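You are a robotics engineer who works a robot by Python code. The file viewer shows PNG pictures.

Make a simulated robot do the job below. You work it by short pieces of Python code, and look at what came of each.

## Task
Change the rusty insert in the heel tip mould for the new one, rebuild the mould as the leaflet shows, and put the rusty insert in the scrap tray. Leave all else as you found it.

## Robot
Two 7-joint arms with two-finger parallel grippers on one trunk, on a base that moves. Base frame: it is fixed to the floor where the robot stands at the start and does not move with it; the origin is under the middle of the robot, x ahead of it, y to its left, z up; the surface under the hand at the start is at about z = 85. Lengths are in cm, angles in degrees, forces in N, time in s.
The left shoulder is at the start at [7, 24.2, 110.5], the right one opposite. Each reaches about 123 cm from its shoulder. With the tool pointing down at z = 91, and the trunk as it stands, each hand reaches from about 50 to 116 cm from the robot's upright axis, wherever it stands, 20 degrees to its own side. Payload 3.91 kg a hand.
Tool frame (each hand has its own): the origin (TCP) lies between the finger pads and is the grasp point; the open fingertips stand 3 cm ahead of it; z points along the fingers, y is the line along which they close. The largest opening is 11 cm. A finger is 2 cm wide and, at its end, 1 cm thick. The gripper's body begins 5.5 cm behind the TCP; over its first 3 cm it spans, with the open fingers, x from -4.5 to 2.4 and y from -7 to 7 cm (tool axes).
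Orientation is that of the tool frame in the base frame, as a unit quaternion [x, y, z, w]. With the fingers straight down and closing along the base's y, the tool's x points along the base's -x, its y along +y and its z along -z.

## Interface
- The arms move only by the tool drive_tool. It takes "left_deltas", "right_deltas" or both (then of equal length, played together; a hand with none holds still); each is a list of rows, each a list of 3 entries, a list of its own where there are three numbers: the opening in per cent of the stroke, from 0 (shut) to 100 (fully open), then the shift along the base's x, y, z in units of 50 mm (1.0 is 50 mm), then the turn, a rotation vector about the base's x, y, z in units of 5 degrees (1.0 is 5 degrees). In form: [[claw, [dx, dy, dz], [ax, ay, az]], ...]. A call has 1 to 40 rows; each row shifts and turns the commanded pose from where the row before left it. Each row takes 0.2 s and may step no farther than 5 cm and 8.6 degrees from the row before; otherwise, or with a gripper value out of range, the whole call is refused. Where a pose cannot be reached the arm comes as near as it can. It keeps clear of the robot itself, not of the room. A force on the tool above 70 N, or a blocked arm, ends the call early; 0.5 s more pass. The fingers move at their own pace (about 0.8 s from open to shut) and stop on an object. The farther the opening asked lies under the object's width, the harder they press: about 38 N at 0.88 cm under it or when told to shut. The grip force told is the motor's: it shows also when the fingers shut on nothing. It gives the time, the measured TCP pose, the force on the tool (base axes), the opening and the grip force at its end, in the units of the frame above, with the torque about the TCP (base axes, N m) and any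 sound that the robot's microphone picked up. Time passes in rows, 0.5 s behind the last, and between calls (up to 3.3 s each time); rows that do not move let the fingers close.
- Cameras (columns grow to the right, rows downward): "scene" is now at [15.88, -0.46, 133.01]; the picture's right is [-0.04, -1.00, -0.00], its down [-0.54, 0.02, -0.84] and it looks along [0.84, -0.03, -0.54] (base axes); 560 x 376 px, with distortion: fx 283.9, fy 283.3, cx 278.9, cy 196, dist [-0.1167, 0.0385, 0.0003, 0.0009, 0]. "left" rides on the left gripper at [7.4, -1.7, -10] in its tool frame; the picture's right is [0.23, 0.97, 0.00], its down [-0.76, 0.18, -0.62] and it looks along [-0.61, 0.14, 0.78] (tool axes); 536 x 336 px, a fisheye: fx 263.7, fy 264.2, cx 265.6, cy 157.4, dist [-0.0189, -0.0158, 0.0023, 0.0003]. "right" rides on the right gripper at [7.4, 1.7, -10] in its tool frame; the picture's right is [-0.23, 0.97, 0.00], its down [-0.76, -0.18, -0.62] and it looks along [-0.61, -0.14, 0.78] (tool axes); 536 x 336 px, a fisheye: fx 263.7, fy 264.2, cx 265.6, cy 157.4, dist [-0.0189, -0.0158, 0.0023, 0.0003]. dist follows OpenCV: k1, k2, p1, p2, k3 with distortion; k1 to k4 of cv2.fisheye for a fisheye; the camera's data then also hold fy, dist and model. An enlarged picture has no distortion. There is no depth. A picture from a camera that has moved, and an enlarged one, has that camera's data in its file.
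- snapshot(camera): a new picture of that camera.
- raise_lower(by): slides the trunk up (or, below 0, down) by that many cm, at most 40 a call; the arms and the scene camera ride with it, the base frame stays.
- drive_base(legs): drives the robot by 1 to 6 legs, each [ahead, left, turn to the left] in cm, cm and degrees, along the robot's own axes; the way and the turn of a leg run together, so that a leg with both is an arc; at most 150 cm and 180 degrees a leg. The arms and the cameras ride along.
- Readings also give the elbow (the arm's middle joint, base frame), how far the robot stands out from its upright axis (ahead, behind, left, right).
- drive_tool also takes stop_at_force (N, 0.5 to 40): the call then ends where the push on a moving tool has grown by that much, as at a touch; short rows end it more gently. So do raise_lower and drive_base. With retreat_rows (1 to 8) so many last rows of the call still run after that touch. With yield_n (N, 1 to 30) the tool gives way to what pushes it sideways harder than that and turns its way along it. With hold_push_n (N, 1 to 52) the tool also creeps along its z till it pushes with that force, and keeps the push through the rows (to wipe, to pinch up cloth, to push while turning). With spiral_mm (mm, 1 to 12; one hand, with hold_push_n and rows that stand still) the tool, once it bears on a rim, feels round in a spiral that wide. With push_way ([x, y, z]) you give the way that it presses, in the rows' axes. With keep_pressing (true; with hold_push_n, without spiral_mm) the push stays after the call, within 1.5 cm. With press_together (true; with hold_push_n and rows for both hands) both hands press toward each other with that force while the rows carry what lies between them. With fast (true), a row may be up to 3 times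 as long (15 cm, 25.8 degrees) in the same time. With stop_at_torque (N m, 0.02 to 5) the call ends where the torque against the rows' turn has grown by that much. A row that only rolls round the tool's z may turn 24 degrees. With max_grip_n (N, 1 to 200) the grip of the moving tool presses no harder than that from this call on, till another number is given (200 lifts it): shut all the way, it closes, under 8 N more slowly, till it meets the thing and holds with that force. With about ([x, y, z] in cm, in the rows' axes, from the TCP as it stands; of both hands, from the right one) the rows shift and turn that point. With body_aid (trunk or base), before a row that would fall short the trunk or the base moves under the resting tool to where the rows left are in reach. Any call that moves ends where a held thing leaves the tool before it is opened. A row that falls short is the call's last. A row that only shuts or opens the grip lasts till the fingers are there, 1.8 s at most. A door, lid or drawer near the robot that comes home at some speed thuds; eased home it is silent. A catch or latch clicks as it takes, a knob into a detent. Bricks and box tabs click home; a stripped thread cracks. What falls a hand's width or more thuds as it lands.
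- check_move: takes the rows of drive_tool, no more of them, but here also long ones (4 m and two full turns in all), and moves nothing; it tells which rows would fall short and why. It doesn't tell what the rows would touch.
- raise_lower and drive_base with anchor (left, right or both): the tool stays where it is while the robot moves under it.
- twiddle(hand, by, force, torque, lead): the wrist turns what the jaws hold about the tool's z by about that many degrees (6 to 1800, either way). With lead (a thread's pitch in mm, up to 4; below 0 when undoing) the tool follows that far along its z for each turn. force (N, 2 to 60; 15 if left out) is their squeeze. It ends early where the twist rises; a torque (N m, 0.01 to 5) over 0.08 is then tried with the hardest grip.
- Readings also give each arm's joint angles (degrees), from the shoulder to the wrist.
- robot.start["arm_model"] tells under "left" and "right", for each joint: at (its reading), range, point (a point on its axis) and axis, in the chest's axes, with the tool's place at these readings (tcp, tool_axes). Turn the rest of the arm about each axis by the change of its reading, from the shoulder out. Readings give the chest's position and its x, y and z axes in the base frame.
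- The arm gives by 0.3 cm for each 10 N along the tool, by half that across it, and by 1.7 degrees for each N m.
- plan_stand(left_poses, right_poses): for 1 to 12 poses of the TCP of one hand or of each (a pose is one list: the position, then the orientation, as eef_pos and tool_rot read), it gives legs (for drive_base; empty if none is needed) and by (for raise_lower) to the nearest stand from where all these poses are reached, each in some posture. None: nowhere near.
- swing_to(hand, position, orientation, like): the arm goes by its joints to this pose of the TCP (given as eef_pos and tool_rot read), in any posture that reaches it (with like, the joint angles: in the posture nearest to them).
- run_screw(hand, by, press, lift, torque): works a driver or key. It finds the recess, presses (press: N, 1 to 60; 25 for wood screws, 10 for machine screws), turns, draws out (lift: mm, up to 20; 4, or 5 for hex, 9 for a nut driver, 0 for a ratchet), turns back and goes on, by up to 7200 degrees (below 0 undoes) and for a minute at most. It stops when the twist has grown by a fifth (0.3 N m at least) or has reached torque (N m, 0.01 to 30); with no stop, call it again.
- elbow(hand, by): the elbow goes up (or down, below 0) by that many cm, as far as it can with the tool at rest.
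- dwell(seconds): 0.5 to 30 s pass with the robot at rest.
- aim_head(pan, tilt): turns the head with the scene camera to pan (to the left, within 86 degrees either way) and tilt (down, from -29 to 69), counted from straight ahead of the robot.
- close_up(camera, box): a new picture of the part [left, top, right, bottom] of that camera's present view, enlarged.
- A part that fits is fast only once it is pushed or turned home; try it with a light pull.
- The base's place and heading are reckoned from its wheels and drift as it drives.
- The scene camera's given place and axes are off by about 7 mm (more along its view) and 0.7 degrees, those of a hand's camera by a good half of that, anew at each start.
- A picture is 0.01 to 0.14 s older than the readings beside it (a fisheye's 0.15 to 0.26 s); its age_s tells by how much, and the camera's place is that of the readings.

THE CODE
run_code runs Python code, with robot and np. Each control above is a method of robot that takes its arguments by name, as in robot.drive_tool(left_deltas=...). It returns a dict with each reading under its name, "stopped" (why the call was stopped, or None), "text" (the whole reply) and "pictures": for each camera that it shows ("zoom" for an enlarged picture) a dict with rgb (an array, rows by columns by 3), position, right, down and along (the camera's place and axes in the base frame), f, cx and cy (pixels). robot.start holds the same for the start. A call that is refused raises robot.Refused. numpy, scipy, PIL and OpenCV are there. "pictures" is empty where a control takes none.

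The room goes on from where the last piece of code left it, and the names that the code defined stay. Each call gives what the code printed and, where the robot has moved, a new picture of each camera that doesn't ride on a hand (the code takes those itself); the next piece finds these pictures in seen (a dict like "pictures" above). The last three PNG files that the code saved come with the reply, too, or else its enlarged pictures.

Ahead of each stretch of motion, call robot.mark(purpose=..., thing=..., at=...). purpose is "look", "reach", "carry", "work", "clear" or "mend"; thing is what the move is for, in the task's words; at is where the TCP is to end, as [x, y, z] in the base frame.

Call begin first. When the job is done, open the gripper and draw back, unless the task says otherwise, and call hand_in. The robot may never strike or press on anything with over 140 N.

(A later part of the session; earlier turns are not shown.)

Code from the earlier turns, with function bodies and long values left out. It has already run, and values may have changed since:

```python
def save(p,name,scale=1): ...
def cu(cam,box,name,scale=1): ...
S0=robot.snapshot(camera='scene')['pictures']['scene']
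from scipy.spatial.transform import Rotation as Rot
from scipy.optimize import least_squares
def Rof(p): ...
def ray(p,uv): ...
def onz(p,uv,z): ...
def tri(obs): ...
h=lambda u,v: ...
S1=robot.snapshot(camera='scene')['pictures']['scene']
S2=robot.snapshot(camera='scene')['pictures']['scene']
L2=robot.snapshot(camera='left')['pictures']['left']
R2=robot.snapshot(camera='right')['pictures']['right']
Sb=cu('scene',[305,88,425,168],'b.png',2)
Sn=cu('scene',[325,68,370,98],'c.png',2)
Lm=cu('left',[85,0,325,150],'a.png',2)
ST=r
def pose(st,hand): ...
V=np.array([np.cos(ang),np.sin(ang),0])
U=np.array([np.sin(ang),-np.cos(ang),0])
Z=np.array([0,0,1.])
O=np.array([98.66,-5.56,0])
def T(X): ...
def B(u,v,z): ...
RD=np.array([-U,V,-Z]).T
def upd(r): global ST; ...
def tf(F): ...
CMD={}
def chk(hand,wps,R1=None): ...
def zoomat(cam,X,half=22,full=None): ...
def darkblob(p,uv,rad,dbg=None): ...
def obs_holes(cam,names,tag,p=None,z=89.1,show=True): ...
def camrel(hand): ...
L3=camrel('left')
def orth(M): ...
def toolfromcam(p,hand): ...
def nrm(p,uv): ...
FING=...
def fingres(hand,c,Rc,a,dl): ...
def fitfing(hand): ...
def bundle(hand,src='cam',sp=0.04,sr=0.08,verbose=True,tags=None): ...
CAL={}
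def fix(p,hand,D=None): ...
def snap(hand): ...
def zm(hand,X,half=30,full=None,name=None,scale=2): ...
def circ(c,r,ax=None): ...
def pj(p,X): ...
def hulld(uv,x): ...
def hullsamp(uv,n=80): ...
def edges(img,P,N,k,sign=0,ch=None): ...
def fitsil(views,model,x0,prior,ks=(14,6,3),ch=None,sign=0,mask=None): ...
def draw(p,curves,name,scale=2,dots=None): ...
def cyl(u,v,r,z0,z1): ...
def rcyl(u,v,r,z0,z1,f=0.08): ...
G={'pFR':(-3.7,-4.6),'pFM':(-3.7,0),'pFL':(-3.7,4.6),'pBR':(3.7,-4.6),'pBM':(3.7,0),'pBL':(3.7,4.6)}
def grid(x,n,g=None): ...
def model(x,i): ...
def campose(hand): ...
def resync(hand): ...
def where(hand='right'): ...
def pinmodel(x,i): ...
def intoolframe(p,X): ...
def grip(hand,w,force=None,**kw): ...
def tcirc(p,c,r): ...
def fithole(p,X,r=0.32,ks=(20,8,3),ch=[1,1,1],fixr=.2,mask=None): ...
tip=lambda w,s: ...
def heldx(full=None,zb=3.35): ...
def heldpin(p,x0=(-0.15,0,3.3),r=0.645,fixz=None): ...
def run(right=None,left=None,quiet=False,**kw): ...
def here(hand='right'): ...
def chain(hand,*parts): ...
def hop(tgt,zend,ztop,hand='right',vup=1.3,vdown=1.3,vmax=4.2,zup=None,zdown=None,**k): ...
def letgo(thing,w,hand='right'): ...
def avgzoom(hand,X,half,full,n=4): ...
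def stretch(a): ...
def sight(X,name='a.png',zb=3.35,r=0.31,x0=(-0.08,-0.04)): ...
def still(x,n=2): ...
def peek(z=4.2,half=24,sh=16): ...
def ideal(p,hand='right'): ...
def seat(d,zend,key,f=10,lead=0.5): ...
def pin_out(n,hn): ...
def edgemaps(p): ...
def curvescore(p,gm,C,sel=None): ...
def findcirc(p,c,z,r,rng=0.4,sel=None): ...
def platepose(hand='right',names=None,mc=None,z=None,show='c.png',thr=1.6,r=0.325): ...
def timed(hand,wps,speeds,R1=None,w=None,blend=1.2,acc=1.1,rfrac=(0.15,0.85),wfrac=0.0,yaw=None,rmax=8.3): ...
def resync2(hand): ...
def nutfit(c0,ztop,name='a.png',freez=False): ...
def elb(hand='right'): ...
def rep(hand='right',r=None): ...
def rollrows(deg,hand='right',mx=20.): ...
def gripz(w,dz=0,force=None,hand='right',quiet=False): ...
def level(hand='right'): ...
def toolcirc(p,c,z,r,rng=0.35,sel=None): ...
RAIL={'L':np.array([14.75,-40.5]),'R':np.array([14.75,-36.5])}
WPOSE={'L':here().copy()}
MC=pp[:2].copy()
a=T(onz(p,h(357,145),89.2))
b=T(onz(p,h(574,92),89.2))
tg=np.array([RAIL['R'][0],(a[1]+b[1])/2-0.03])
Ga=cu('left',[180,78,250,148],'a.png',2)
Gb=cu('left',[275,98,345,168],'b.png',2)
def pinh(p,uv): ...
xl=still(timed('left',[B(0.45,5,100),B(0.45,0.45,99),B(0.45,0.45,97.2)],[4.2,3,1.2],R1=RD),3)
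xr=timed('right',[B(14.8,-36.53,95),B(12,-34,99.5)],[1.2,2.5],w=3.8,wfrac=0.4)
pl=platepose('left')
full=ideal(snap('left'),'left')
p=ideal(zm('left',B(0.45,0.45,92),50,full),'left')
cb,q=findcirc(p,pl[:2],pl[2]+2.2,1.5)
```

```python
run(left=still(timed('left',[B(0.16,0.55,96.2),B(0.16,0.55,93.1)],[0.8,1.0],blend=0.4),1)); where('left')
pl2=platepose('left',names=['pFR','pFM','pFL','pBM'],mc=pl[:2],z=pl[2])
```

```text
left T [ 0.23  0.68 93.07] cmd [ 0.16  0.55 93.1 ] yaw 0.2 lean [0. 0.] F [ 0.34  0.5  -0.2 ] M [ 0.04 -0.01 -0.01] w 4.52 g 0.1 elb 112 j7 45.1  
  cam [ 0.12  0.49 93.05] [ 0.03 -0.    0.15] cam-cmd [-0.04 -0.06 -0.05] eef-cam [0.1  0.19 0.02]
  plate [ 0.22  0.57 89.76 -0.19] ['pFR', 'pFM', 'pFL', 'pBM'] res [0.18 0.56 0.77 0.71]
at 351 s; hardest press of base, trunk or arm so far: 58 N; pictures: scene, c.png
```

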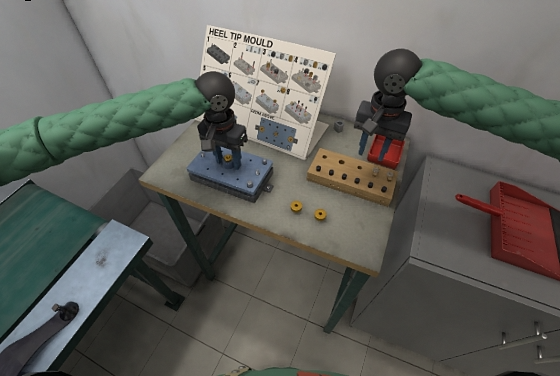

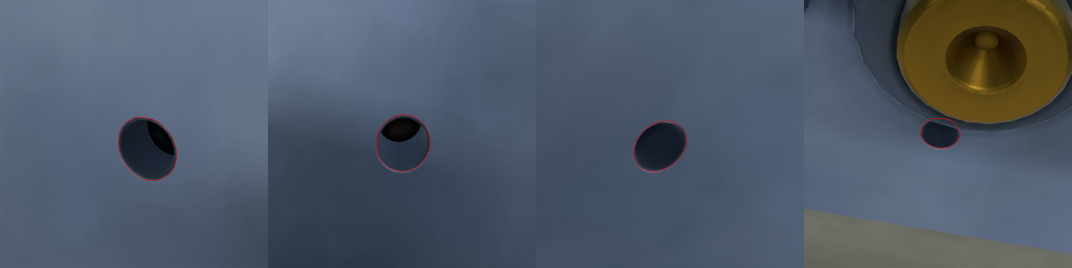

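```python
gripz(0,force=200,hand='left'); where('left')
PG=CMD['left']; PGread=(campose('left'),pose(ST,'left'))
LREF0=robot.snapshot(camera='left')['pictures']['left']
def plate_in_hand():
    full=snap('left'); t,Rm=full['tool']; out=[]
    for n in ('pFR','pFM','pFL'):
        c=(-G[n][0]-0.05,G[n][1]); p=zm('left',t+Rm@[c[0],c[1],3.33],22,full); q,s=toolcirc(p,c,3.33,0.325); out.append(q)
    return np.array(out)
PH0=plate_in_hand(); print(PH0.ravel())
robot.mark(purpose='carry',thing='top plate',at=B(0,31,101).tolist())
r=run(left=still(timed('left',[CMD['left'][0]+[0,0,4.2]],[0.45]),2),stop_at_force=30); where('left')
print(ST.get('left_mean force'))
PH1=plate_in_hand(); print((PH1-PH0).ravel())
save(zoomat('scene',B(0,0,91),55),'a.png',2)
save(robot.snapshot(camera='left')['pictures']['left'],'b.png',2)
```

```text
left T [ 0.17  0.57 93.1 ] cmd [ 0.16  0.55 93.1 ] yaw 0.2 lean [0. 0.] F [ 0.32 -1.83  0.5 ] M [ 0.21 -0.    0.04] w 3.35 g 38.1 elb 112 j7 45.1  
  cam [ 0.07  0.64 93.1 ] [-0.02  0.02  0.08] cam-cmd [-0.09  0.09 -0.  ] eef-cam [ 0.1  -0.07  0.  ]
[ 3.62 -4.61  3.59  0.01  3.55  4.65]
left T [ 0.28  0.55 97.35] cmd [ 0.16  0.55 97.3 ] yaw 0.0 lean [0. 0.] F [-0.34 -0.64 -8.9 ] M [ 0.01 -0.01 -0.04] w 3.35 g 37.5 elb 114 j7 45.9  
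  cam [ 0.05  0.55 97.37] [0.   0.08 0.12] cam-cmd [-0.11 -0.    0.07] eef-cam [ 0.23  0.   -0.02]
[-0.43, -0.23, -8.18]
[0. 0. 0. 0. 0. 0.]
at 354 s; hardest press of base, trunk or arm so far: 58 N; pictures: scene, a.png, b.png
```

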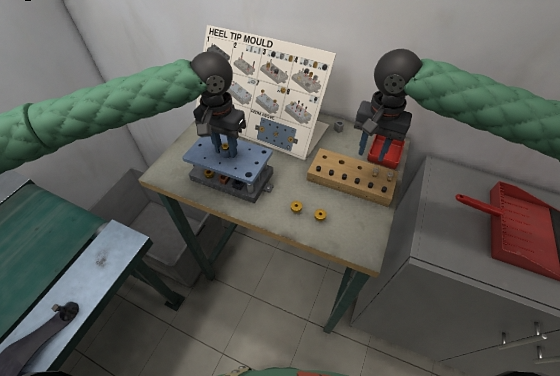

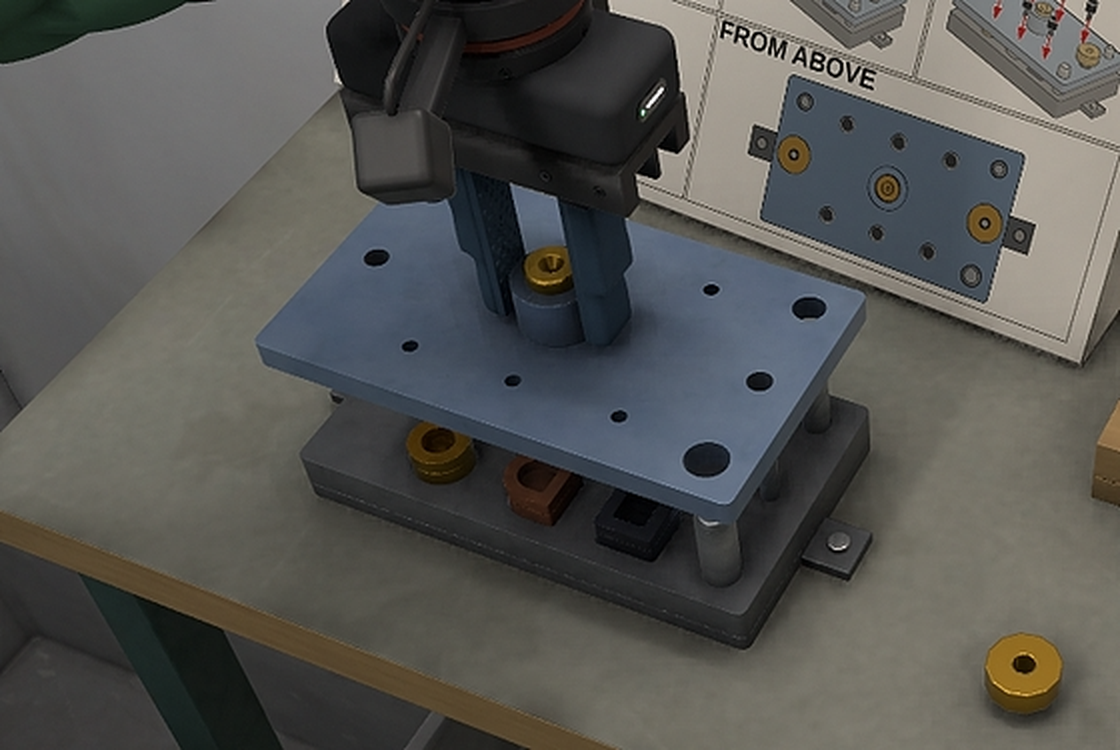

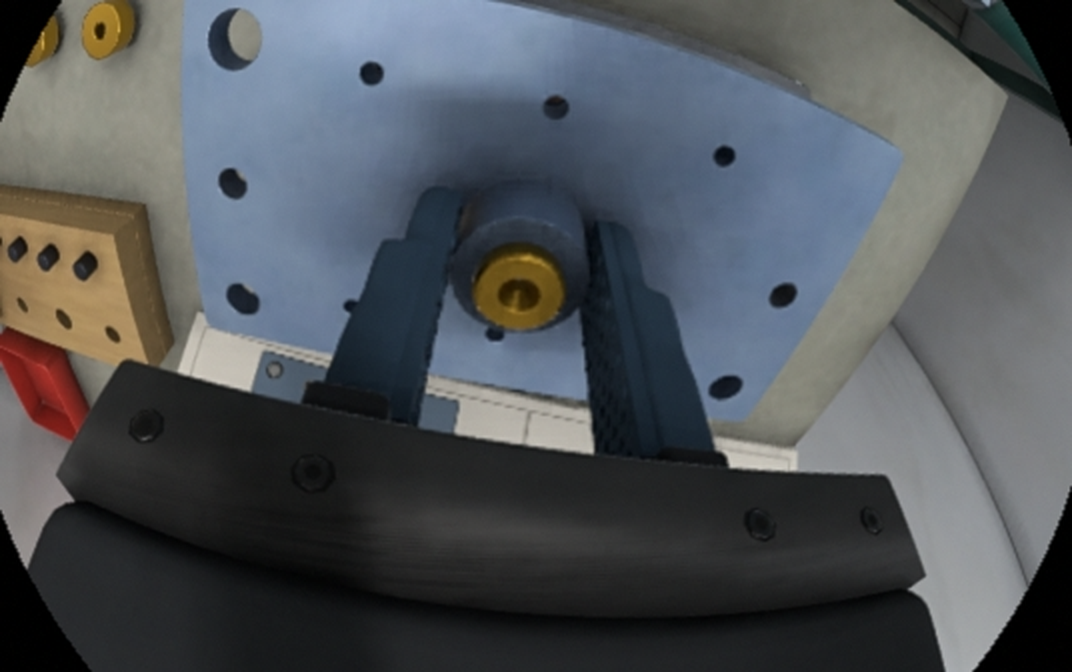

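```python
PLIFT=CMD['left']
xl=timed('left',[B(0.16,3,98.3),B(0.16,24.5,98.5)],[2.0,2.6],acc=0.6)
IN=np.array([MC[0]-3.7,MC[1]+0.05])
xr=still(timed('right',[B(-2,-8,99.5),B(*IN,98.0),B(*IN,96.0)],[3.2,2.5,1.2],yaw=90,rfrac=(0.05,0.85),acc=0.6),3)
print(len(xl[0]),len(xr[0]))
robot.mark(purpose='carry',thing='top plate',at=B(0.16,24.5,98.5).tolist())
run(left=xl)
Sbase=zoomat('scene',B(0,0,88),48); save(Sbase,'a.png',2)
Sn2=zoomat('scene',B(33.6,-22,86.5),14); save(Sn2,'b.png',2)
S3=robot.snapshot(camera='scene')['pictures']['scene']; save(S3,'c.png',2)
print((plate_in_hand()-PH0).ravel())
```

```text
14 24
left T [ 0.17 24.49 98.52] cmd [ 0.16 24.5  98.5 ] yaw 0.0 lean [0. 0.] F [ 0.01 -0.71 -9.2 ] M [0. 0. 0.] w 3.35 g 37.4 elb 117 j7 20.1  
[-0.  0.  0.  0.  0.  0.]
at 358 s; hardest press of base, trunk or arm so far: 58 N; pictures: scene, a.png, b.png, c.png
```

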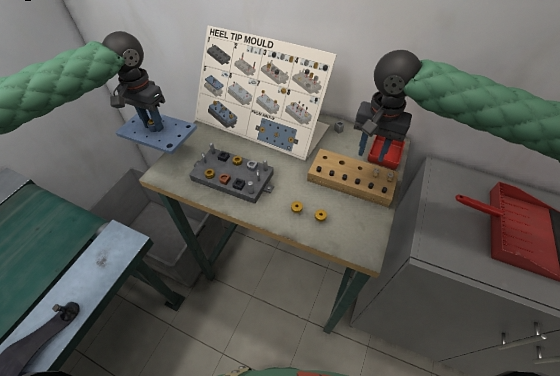

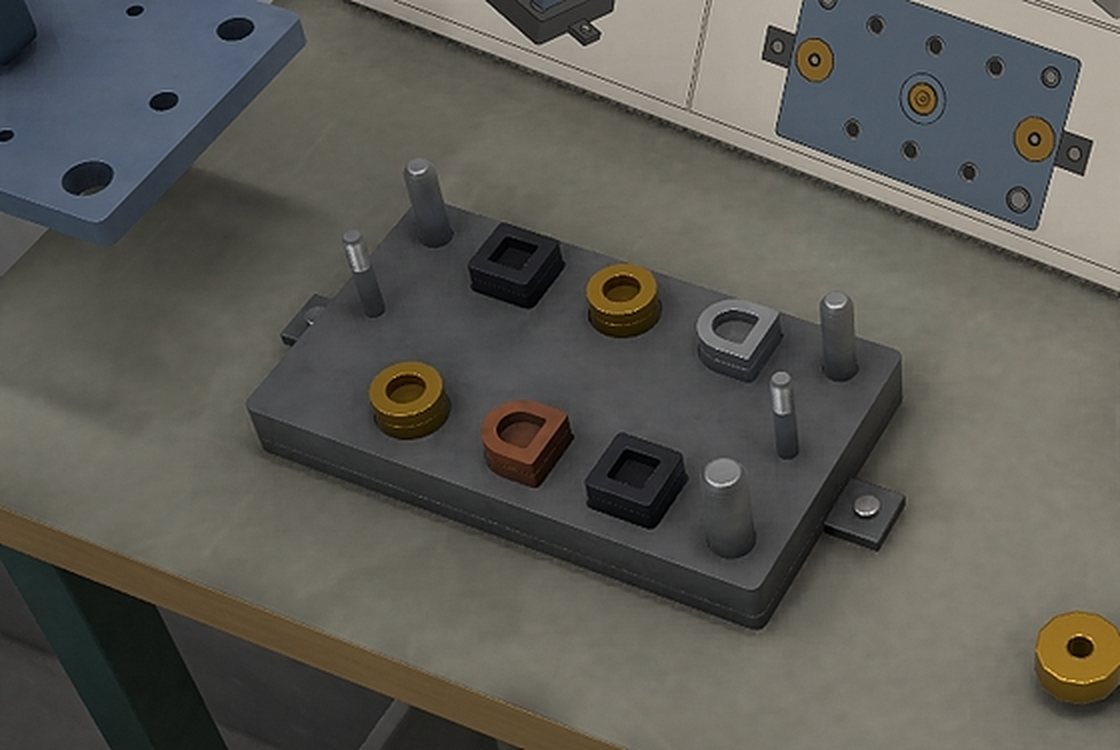

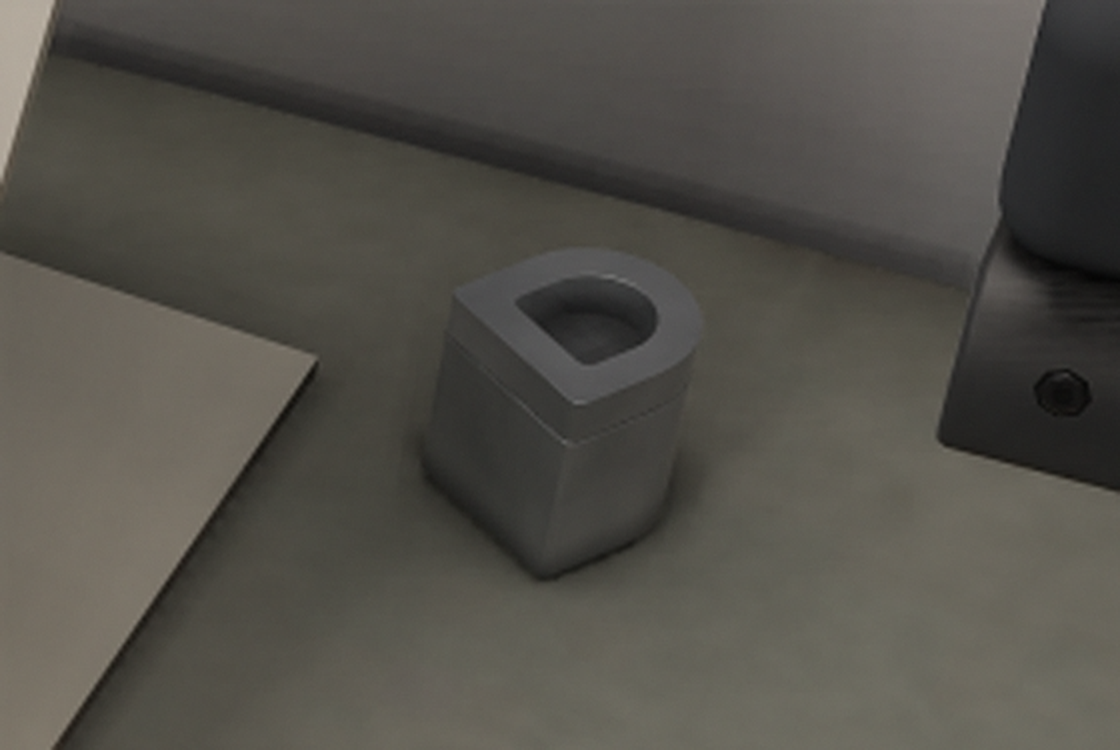

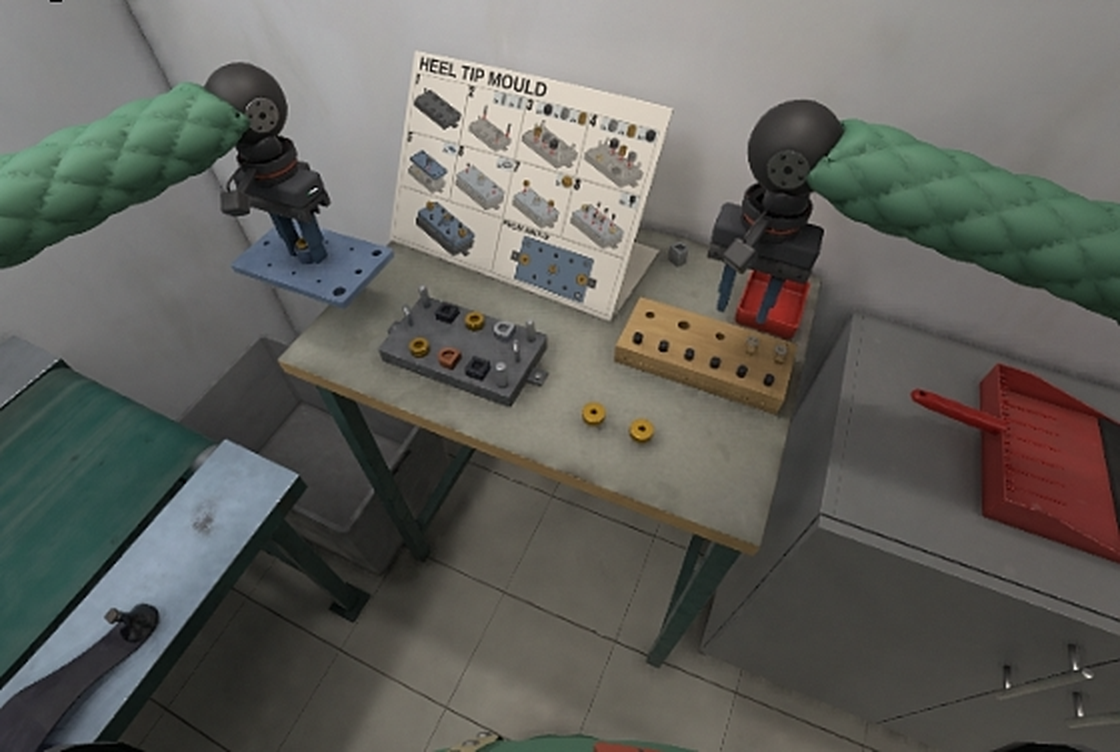

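```python
Sblk=zoomat('scene',B(18,-28,88),62); save(Sblk,'a.png',2)
Slf=cu('scene',[300,35,370,105],'b.png',2)
Swl=cu('scene',[380,130,500,345],'c.png',2)
```

```text
at 358 s; hardest press of base, trunk or arm so far: 58 N; pictures: a.png, b.png, c.png
```

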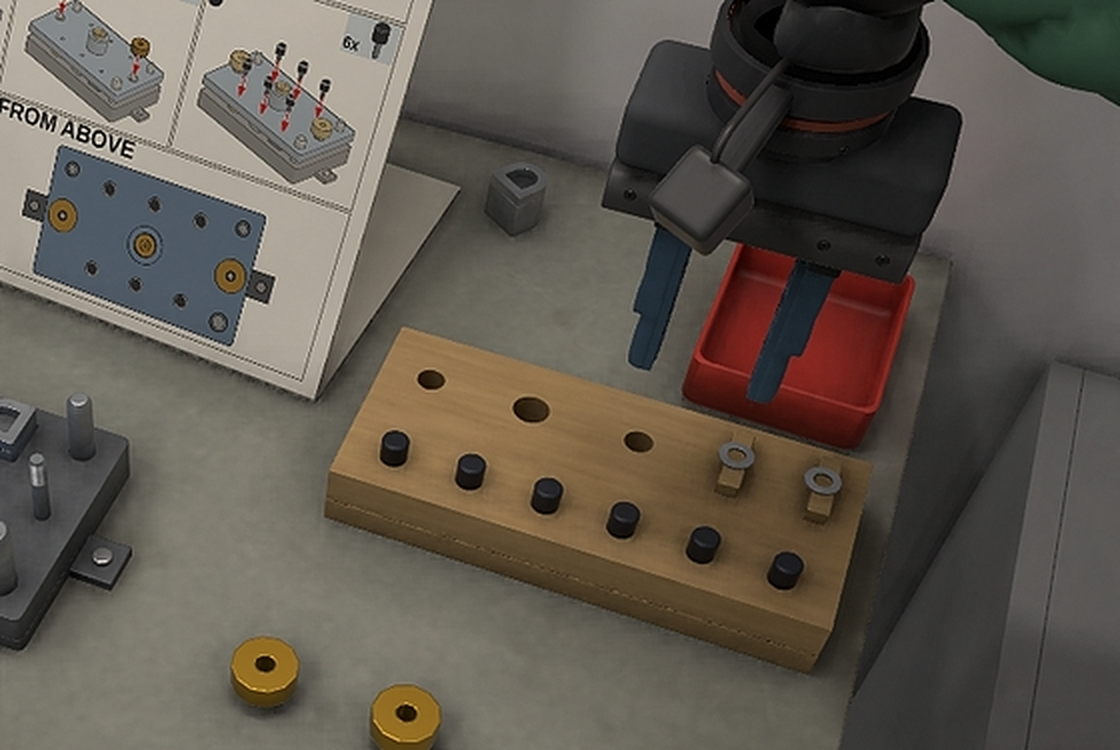

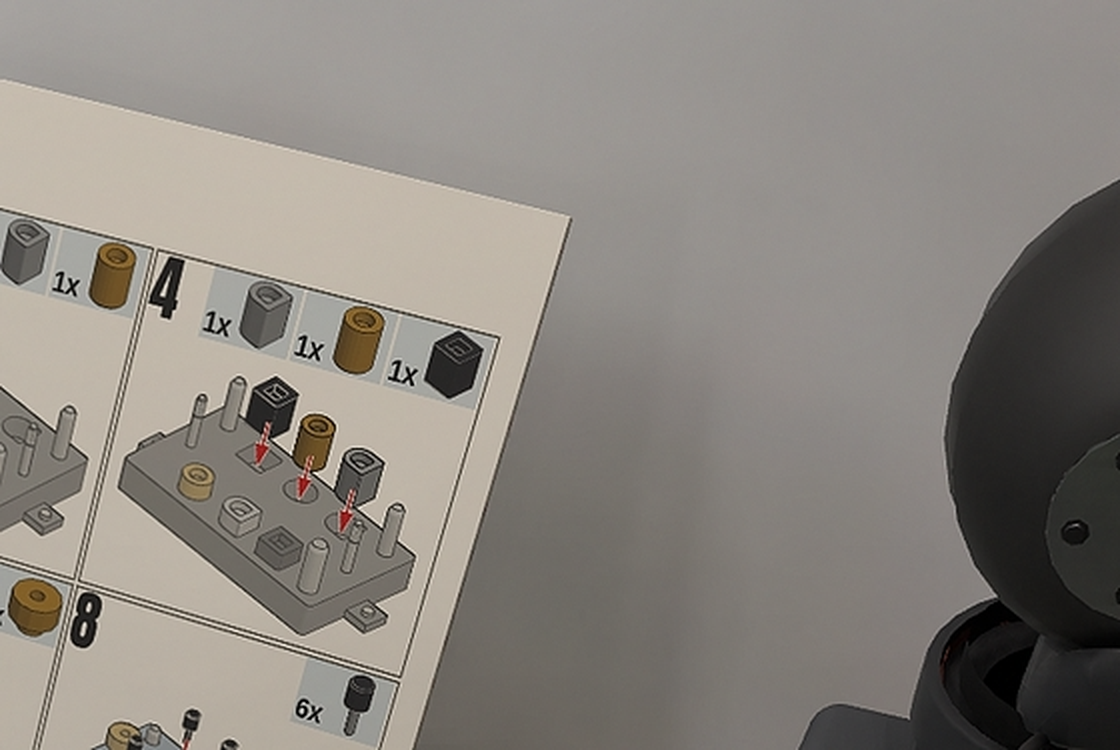

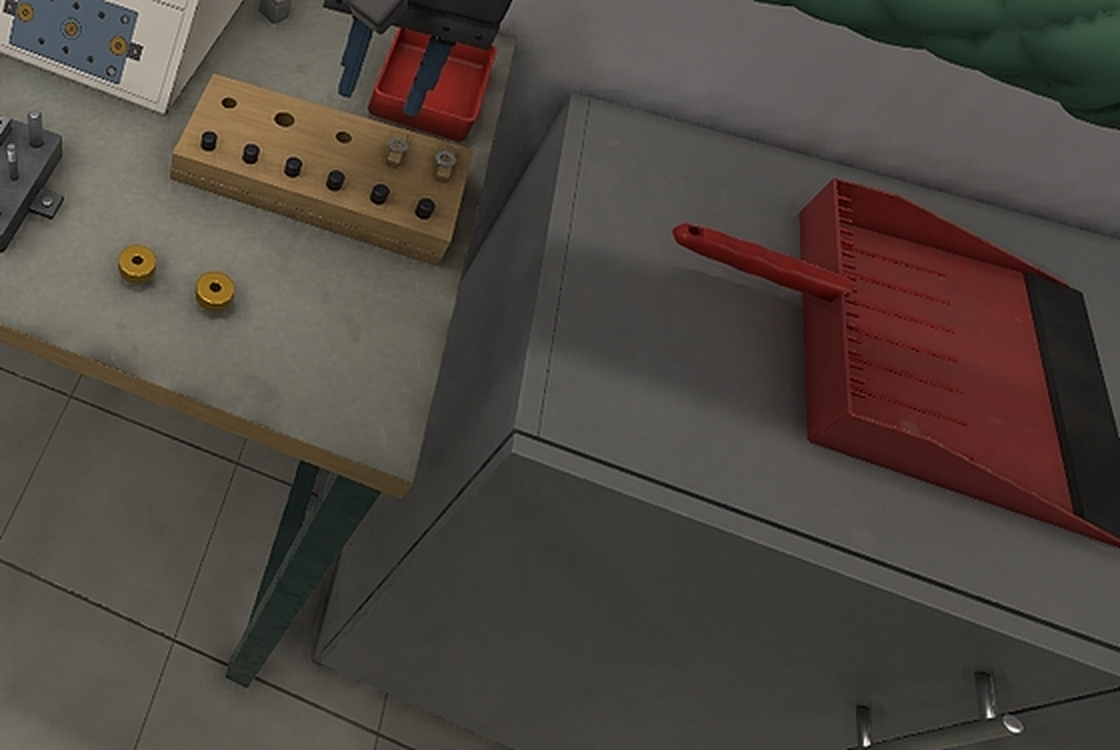

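```python
kn=[(Sblk,(395,440),(9.33,-21.98,89.55)),(Sblk,(471,463),(9.32,-25.58,89.55)),(Sblk,(548,487),(9.3,-29.18,89.55)),(Sblk,(625,511),(9.29,-32.78,89.55)),(Sblk,(705,536),(9.27,-36.38,89.55)),(Sblk,(787,561),(9.25,-39.98,89.55)),
(Sblk,(736,454),(14.82,-36.5,89.35)),(Sblk,(823,479),(14.85,-40.42,89.35)),(Sblk,(265,663),(-3.05,-20.48,86.95)),(Sblk,(406,712),(-3.03,-26.92,86.95)),(Sblk,(431,379),(14.8,-21.98,88.42)),
(Sbase,(351,236),(0.47,9.12,91.25)),(Sbase,(781,378),(0.42,-8.1,91.25))]
def adj(p,x):
    q=dict(p); q['position']=p['position']+x[:3]; M=Rof(p)@Rot.from_rotvec(x[3:],degrees=True).as_matrix(); q['right'],q['down'],q['along']=M.T; return q
s=least_squares(lambda x:np.concatenate([(pj(adj(p,x),B(*X))-h(*uv))/p['f']*1000 for p,uv,X in kn]+[x[:3]/0.7,x[3:]/0.7]),np.zeros(6)); HX=s.x; print(HX,np.abs(s.fun).max())
Sn2a,Sna=adj(Sn2,HX),adj(Sn,HX)
for n,a,b in [('top cL',(453,295),(431,245)),('top cR',(578,404),(563,338)),('bot cR',(543,582),(523,551)),('foot',(317,356),(284,350))]:
    print(n,T(tri([(Sn2a,h(*a)),(Sna,h(*b))])[0]))
bR=T(onz(Sn2a,h(543,580),85.1)); print('bottom corner',bR)
for z in (88.3,88.5,88.7):
    a=T(onz(Sn2a,h(453,295),z)); b=T(onz(Sn2a,h(578,404),z)); print(z,a,b,np.linalg.norm(a-b),np.degrees(np.arctan2(a[0]-b[0],a[1]-b[1])))
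print('table back',T(onz(Sn2a,h(300,115),85.1)),T(onz(adj(Sblk,HX),h(950,260),85.1)))
print('leaf top',T(tri([(adj(Slf,HX),h(571,217)),(fix(R2,'right'),h(972,503))])[0]),T(tri([(adj(Slf,HX),h(571,217)),(adj(S0,HX),h(780,188))])[0]),'bottom',T(onz(adj(Sblk,HX),h(314,402),85.1)))
S1a=adj(S1,HX); S2a=adj(S2,HX)
print('wall foot',[T(onz(S1a,h(*q),0)) for q in ((640,335),(700,380),(780,440))],[T(onz(S2a,h(*q),0)) for q in ((520,402),(600,432),(680,462))])
L3a=fix(L3,'left'); print('wall foot L',[T(onz(L3a,h(*q),0)) for q in ((500,160),(650,195),(760,226))])
print('tray',[T(onz(adj(Sb,HX),h(*q),88.3)) for q in ((795,5),(1100,70),(1045,280),(715,195))])
R2a=fix(R2,'right')
for a,b in (((790,3),(616,249)),((1103,68),(489,224)),((1047,283),(522,68)),((712,197),(659,103))): print(T(tri([(adj(Sb,HX),h(*a)),(R2a,h(*b))])[0]))
```

```text
[ 0.46 -0.15 -0.18 -0.33 -0.35  0.36] 1.3460434173195635
top cL [ 31.8  -20.08  87.85]
top cR [ 30.31 -22.1   87.9 ]
bot cR [ 30.22 -22.14  85.2 ]
foot [ 33.09 -18.26  85.39]
bottom corner [ 30.37 -22.1   85.1 ]
88.3 [ 31.21 -20.17  88.3 ] [ 29.81 -22.17  88.3 ] 2.442904702818999 35.10814983823806
88.5 [ 30.95 -20.22  88.5 ] [ 29.55 -22.21  88.5 ] 2.43441888310482 35.10814983823803
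88.7 [ 30.7  -20.26  88.7 ] [ 29.3  -22.25  88.7 ] 2.4259330633906715 35.108149838237985
table back [ 38.15 -16.46  85.1 ] [ 38.   -44.46  85.1 ]
leaf top [ 28.79 -17.95 111.62] [ 28.19 -18.07 111.91] bottom [ 14.3  -16.43  85.1 ]
wall foot [array([39.56, 13.46,  0.  ]), array([ 38.59, -10.71,   0.  ]), array([ 37.66, -39.09,   0.  ])] [array([39.6 , 15.59,  0.  ]), array([39.06, -8.94,  0.  ]), array([ 38.53, -31.79,   0.  ])]
wall foot L [array([38.77, 33.03,  0.  ]), array([38.83, 69.72,  0.  ]), array([ 38.74, 101.62,  -0.  ])]
tray [array([ 31.67, -33.79,  88.3 ]), array([ 31.64, -42.41,  88.3 ]), array([ 20.99, -42.13,  88.3 ]), array([ 21.37, -33.42,  88.3 ])]
[ 32.31 -33.61  87.99]
[ 31.8  -42.57  88.27]
[ 20.9  -42.24  88.28]
[ 21.4  -33.5   88.13]
at 358 s; hardest press of base, trunk or arm so far: 58 N; pictures: none, as the robot has not moved
```

```python
robot.mark(purpose='reach',thing='rusty insert',at=B(*IN,90.85).tolist())
run(right=still(timed('right',[B(-2,-3,98.5),B(*IN,97.0),B(*IN,94.6)],[4.0,2.5,1.1],w=3.4),3)); where()
full=ideal(snap('right')); PI=ideal(zm('right',B(*IN,88.5),34,full,'a.png'))
PI2=ideal(zm('right',B(0,0,88.5),105,full,'b.png'))
```

```text
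right T [-3.28  0.57 94.56] cmd [-3.21  0.43 94.6 ] yaw 0.0 lean [0.06 0.15] F [ 0.   -0.14  0.2 ] M [0.01 0.01 0.01] w 3.44 g 0.0 elb 108 j7 110.1  
  cam [-3.23  0.37 94.41] [0.1  0.04 0.02] cam-cmd [-0.02 -0.07 -0.19] eef-cam [-0.05  0.2   0.15]
at 363 s; hardest press of base, trunk or arm so far: 58 N; pictures: scene, a.png, b.png
```

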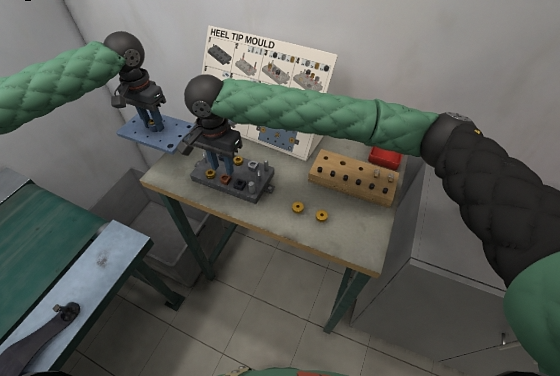

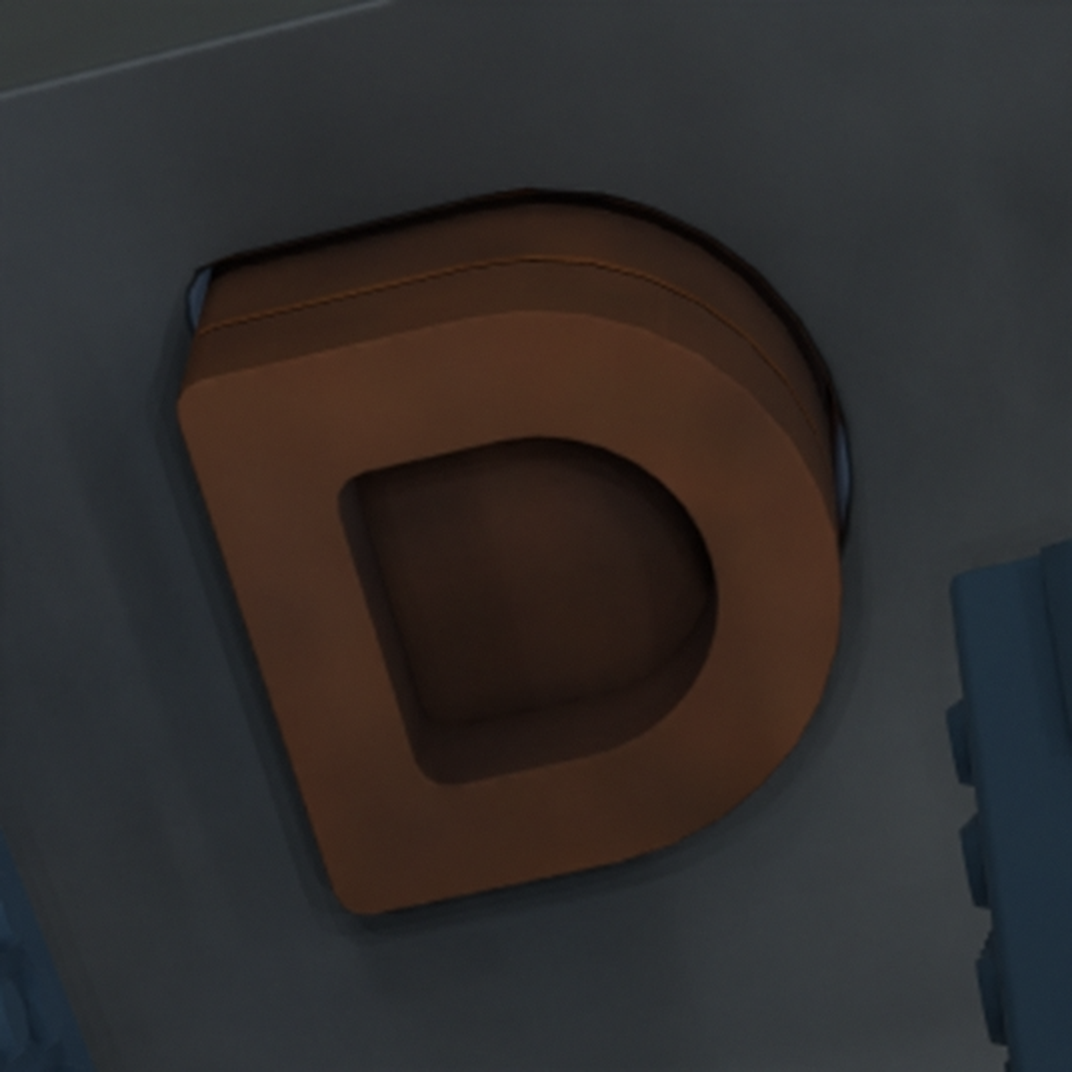

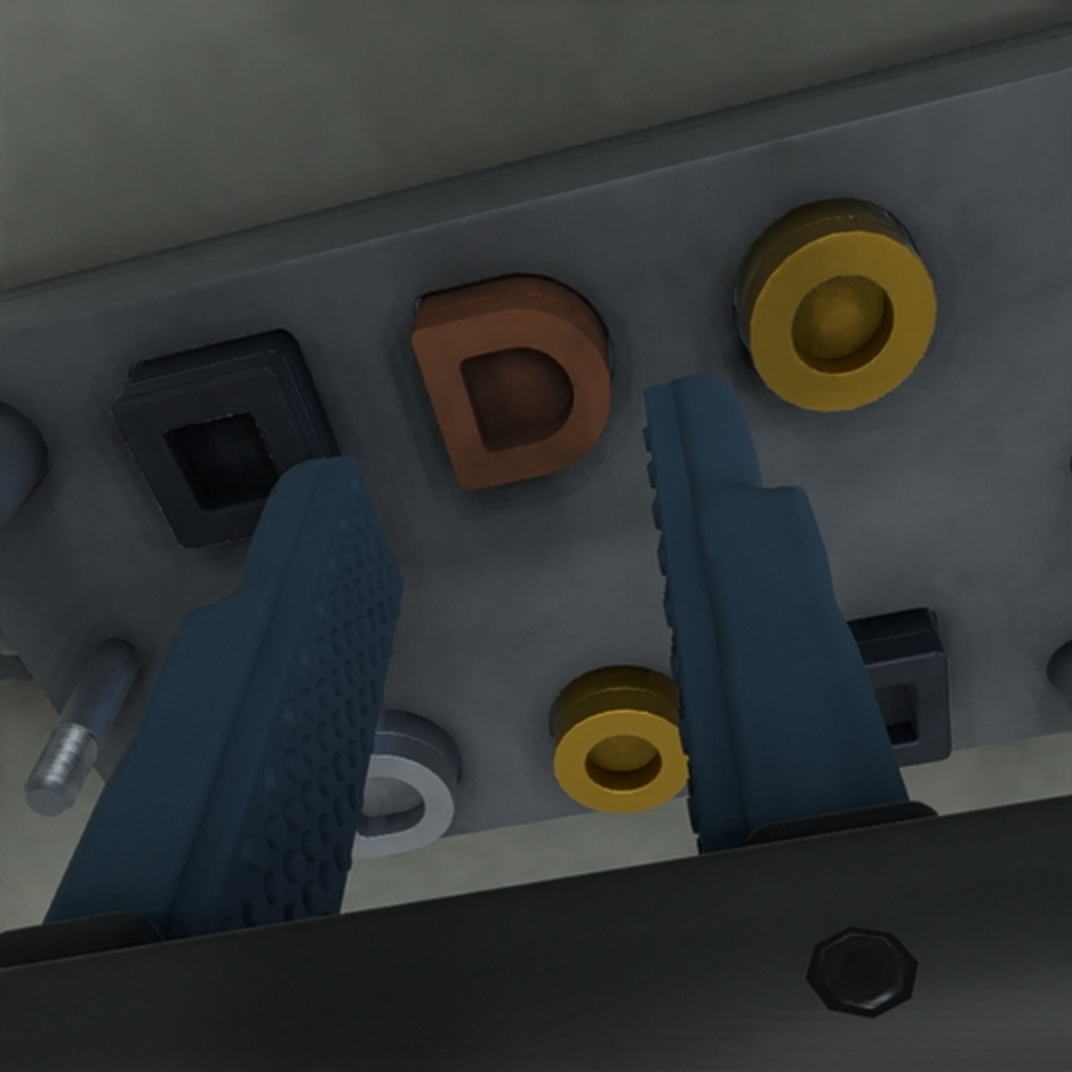

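```python
def dshape(w,l,rc=0.12):
    """outline, flat toward -b, in (a,b); a across, b along"""
    th=np.linspace(0,np.pi,40); P=list(np.c_[w/2*np.cos(th),l/2-w/2+w/2*np.sin(th)])
    P+=list(np.linspace([-w/2,l/2-w/2],[-w/2,-l/2+rc],12)[1:-1])
    t=np.linspace(np.pi,1.5*np.pi,4); P+=list(np.c_[-w/2+rc+rc*np.cos(t),-l/2+rc+rc*np.sin(t)])
    P+=list(np.linspace([-w/2+rc,-l/2],[w/2-rc,-l/2],22)[1:-1])
    t=np.linspace(1.5*np.pi,2*np.pi,4); P+=list(np.c_[w/2-rc+rc*np.cos(t),-l/2+rc+rc*np.sin(t)])
    P+=list(np.linspace([w/2,-l/2+rc],[w/2,l/2-w/2],12)[1:-1]); return np.array(P)
def dcurve(u,v,z,ang,w=2.6,l=2.6):
    P=dshape(w,l); c,s=np.cos(np.radians(ang)),np.sin(np.radians(ang))
    return O+np.outer(u+c*P[:,0]-s*P[:,1],U)+np.outer(v+s*P[:,0]+c*P[:,1],V)+z*Z
def fitcurve(p,model,x0,prior,ks=(14,6,3),mask=None):
    x=np.array(x0,float); x0=x.copy()
    for k in ks:
        uv=pj(p,model(x)); n=np.roll(uv,-1,0)-np.roll(uv,1,0); n=np.c_[n[:,1],-n[:,0]]; n/=np.linalg.norm(n,axis=1)[:,None]; n*=np.sign(((uv-uv.mean(0))*n).sum(1))[:,None]
        e,ok=edges(p['rgb'],uv,n,k)
        if mask: ok&=mask(uv,n)
        f=lambda y:np.r_[((pj(p,model(y))-e)*n).sum(1)[ok],(y-x0)/np.array(prior)*0.5]
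        s=least_squares(f,x,loss='cauchy',f_scale=max(0.6,k/5),x_scale=0.01); x=s.x
    return x,np.median(np.abs(s.fun[:ok.sum()])),e[ok]
ob=[]
for g,uv in (((-3.7,4.6),(842,320)),((3.7,0),(622,760))):
    X=onz(PI2,h(*uv),88.9); p=ideal(zm('right',X,34,full))
    x,e,E=fitcurve(p,lambda x:circ(B(x[0],x[1],88.9),x[2]),[*T(X)[:2],1.3],[.3,.3,.2],mask=lambda uv,n:n[:,0]<0.8); print(x,e); ob.append((g,p,pj(p,B(x[0],x[1],88.9))))
s=least_squares(lambda x:np.concatenate([pj(p,B(*grid([x[0],x[1],-0.28],None,g),x[2]))-uv for g,p,uv in ob]),[0.5,0.4,88.9]); print('base',s.x,s.fun)
ZI=s.x[2]; IN=np.array(grid([s.x[0],s.x[1],-0.28],'pFM')); print(IN)
x,e,E=fitcurve(PI,lambda x:dcurve(x[0],x[1],ZI,x[2],x[3],x[4]),[*IN,0,2.6,2.6],[.3,.3,3,.2,.2]); print(x,e); DR=x
draw(PI,[dcurve(x[0],x[1],ZI,*x[2:]),dcurve(x[0],x[1],ZI-1.2,x[2],x[3]+.1,x[4]+.1)],'a.png',2,E)
```

```text
[-3.2   4.98  1.27] 0.48133527973014534
[4.09 0.4  1.27] 0.25295205096722845
base [ 0.56  0.39 88.71] [-0.04 -0.02  0.04  0.02]
[-3.14  0.41]
[-3.15  0.41 -0.34  2.59  2.58] 0.2645916834301731
at 363 s; hardest press of base, trunk or arm so far: 58 N; pictures: a.png
```

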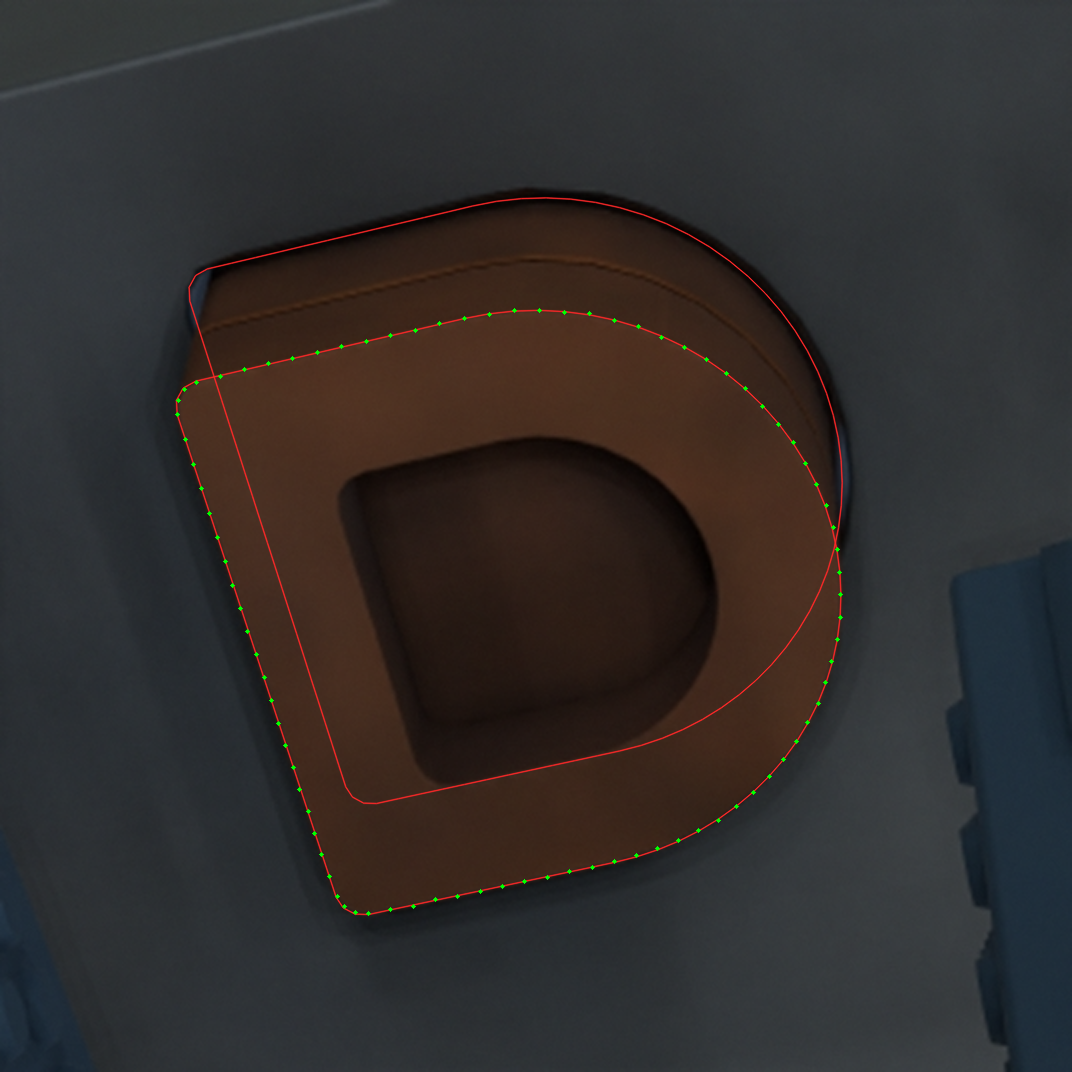

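```python
IN=DR[:2].copy()
r=run(right=timed('right',[B(*IN,93.4),B(*IN,90.8)],[0.8,0.8],blend=0.3)); assert abs(ST['right_wrist_force'][2])<4
gripz(0,force=30); where()
robot.mark(purpose='carry',thing='rusty insert',at=B(26.5,-38,90.3).tolist())
r=run(right=still(timed('right',[B(*IN,95.3)],[0.6]),2),stop_at_force=25); where()
full=ideal(snap('right')); PP=ideal(avgzoom('right',B(*IN,87.5),40,full)); PP['rgb']=stretch(PP['rgb']); save(PP,'a.png',2)
save(zoomat('scene',B(*IN,89),20),'b.png',2)
```

```text
right T [-3.32  0.44 90.74] cmd [-3.15  0.41 90.8 ] yaw 0.0 lean [0. 0.] F [ 0.5  -0.34 -1.1 ] M [ 0.01 -0.02 -0.01] w 3.44 g 0.0 elb 106 j7 109.1  
right T [-3.33  0.5  90.79] cmd [-3.15  0.41 90.8 ] yaw 0.0 lean [-0.04  0.11] F [ 0.36  2.98 -0.2 ] M [ 0.08 -0.02 -0.03] w 2.57 g 28.0 elb 106 j7 109.2  
  cam [-3.17  0.45 90.72] [ 0.21  0.01 -0.02] cam-cmd [-0.02  0.04 -0.08] eef-cam [-0.17  0.04  0.07]
right T [-3.19  0.52 95.3 ] cmd [-3.15  0.41 95.3 ] yaw 0.0 lean [-0.11 -0.04] F [-0.94  1.18 -1.  ] M [ 0.01 -0.03  0.03] w 2.57 g 27.6 elb 109 j7 110.2  
  cam [-3.08  0.42 95.12] [0.06 0.07 0.  ] cam-cmd [ 0.07  0.01 -0.18] eef-cam [-0.11  0.1   0.18]
at 367 s; hardest press of base, trunk or arm so far: 58 N; pictures: scene, a.png, b.png
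```

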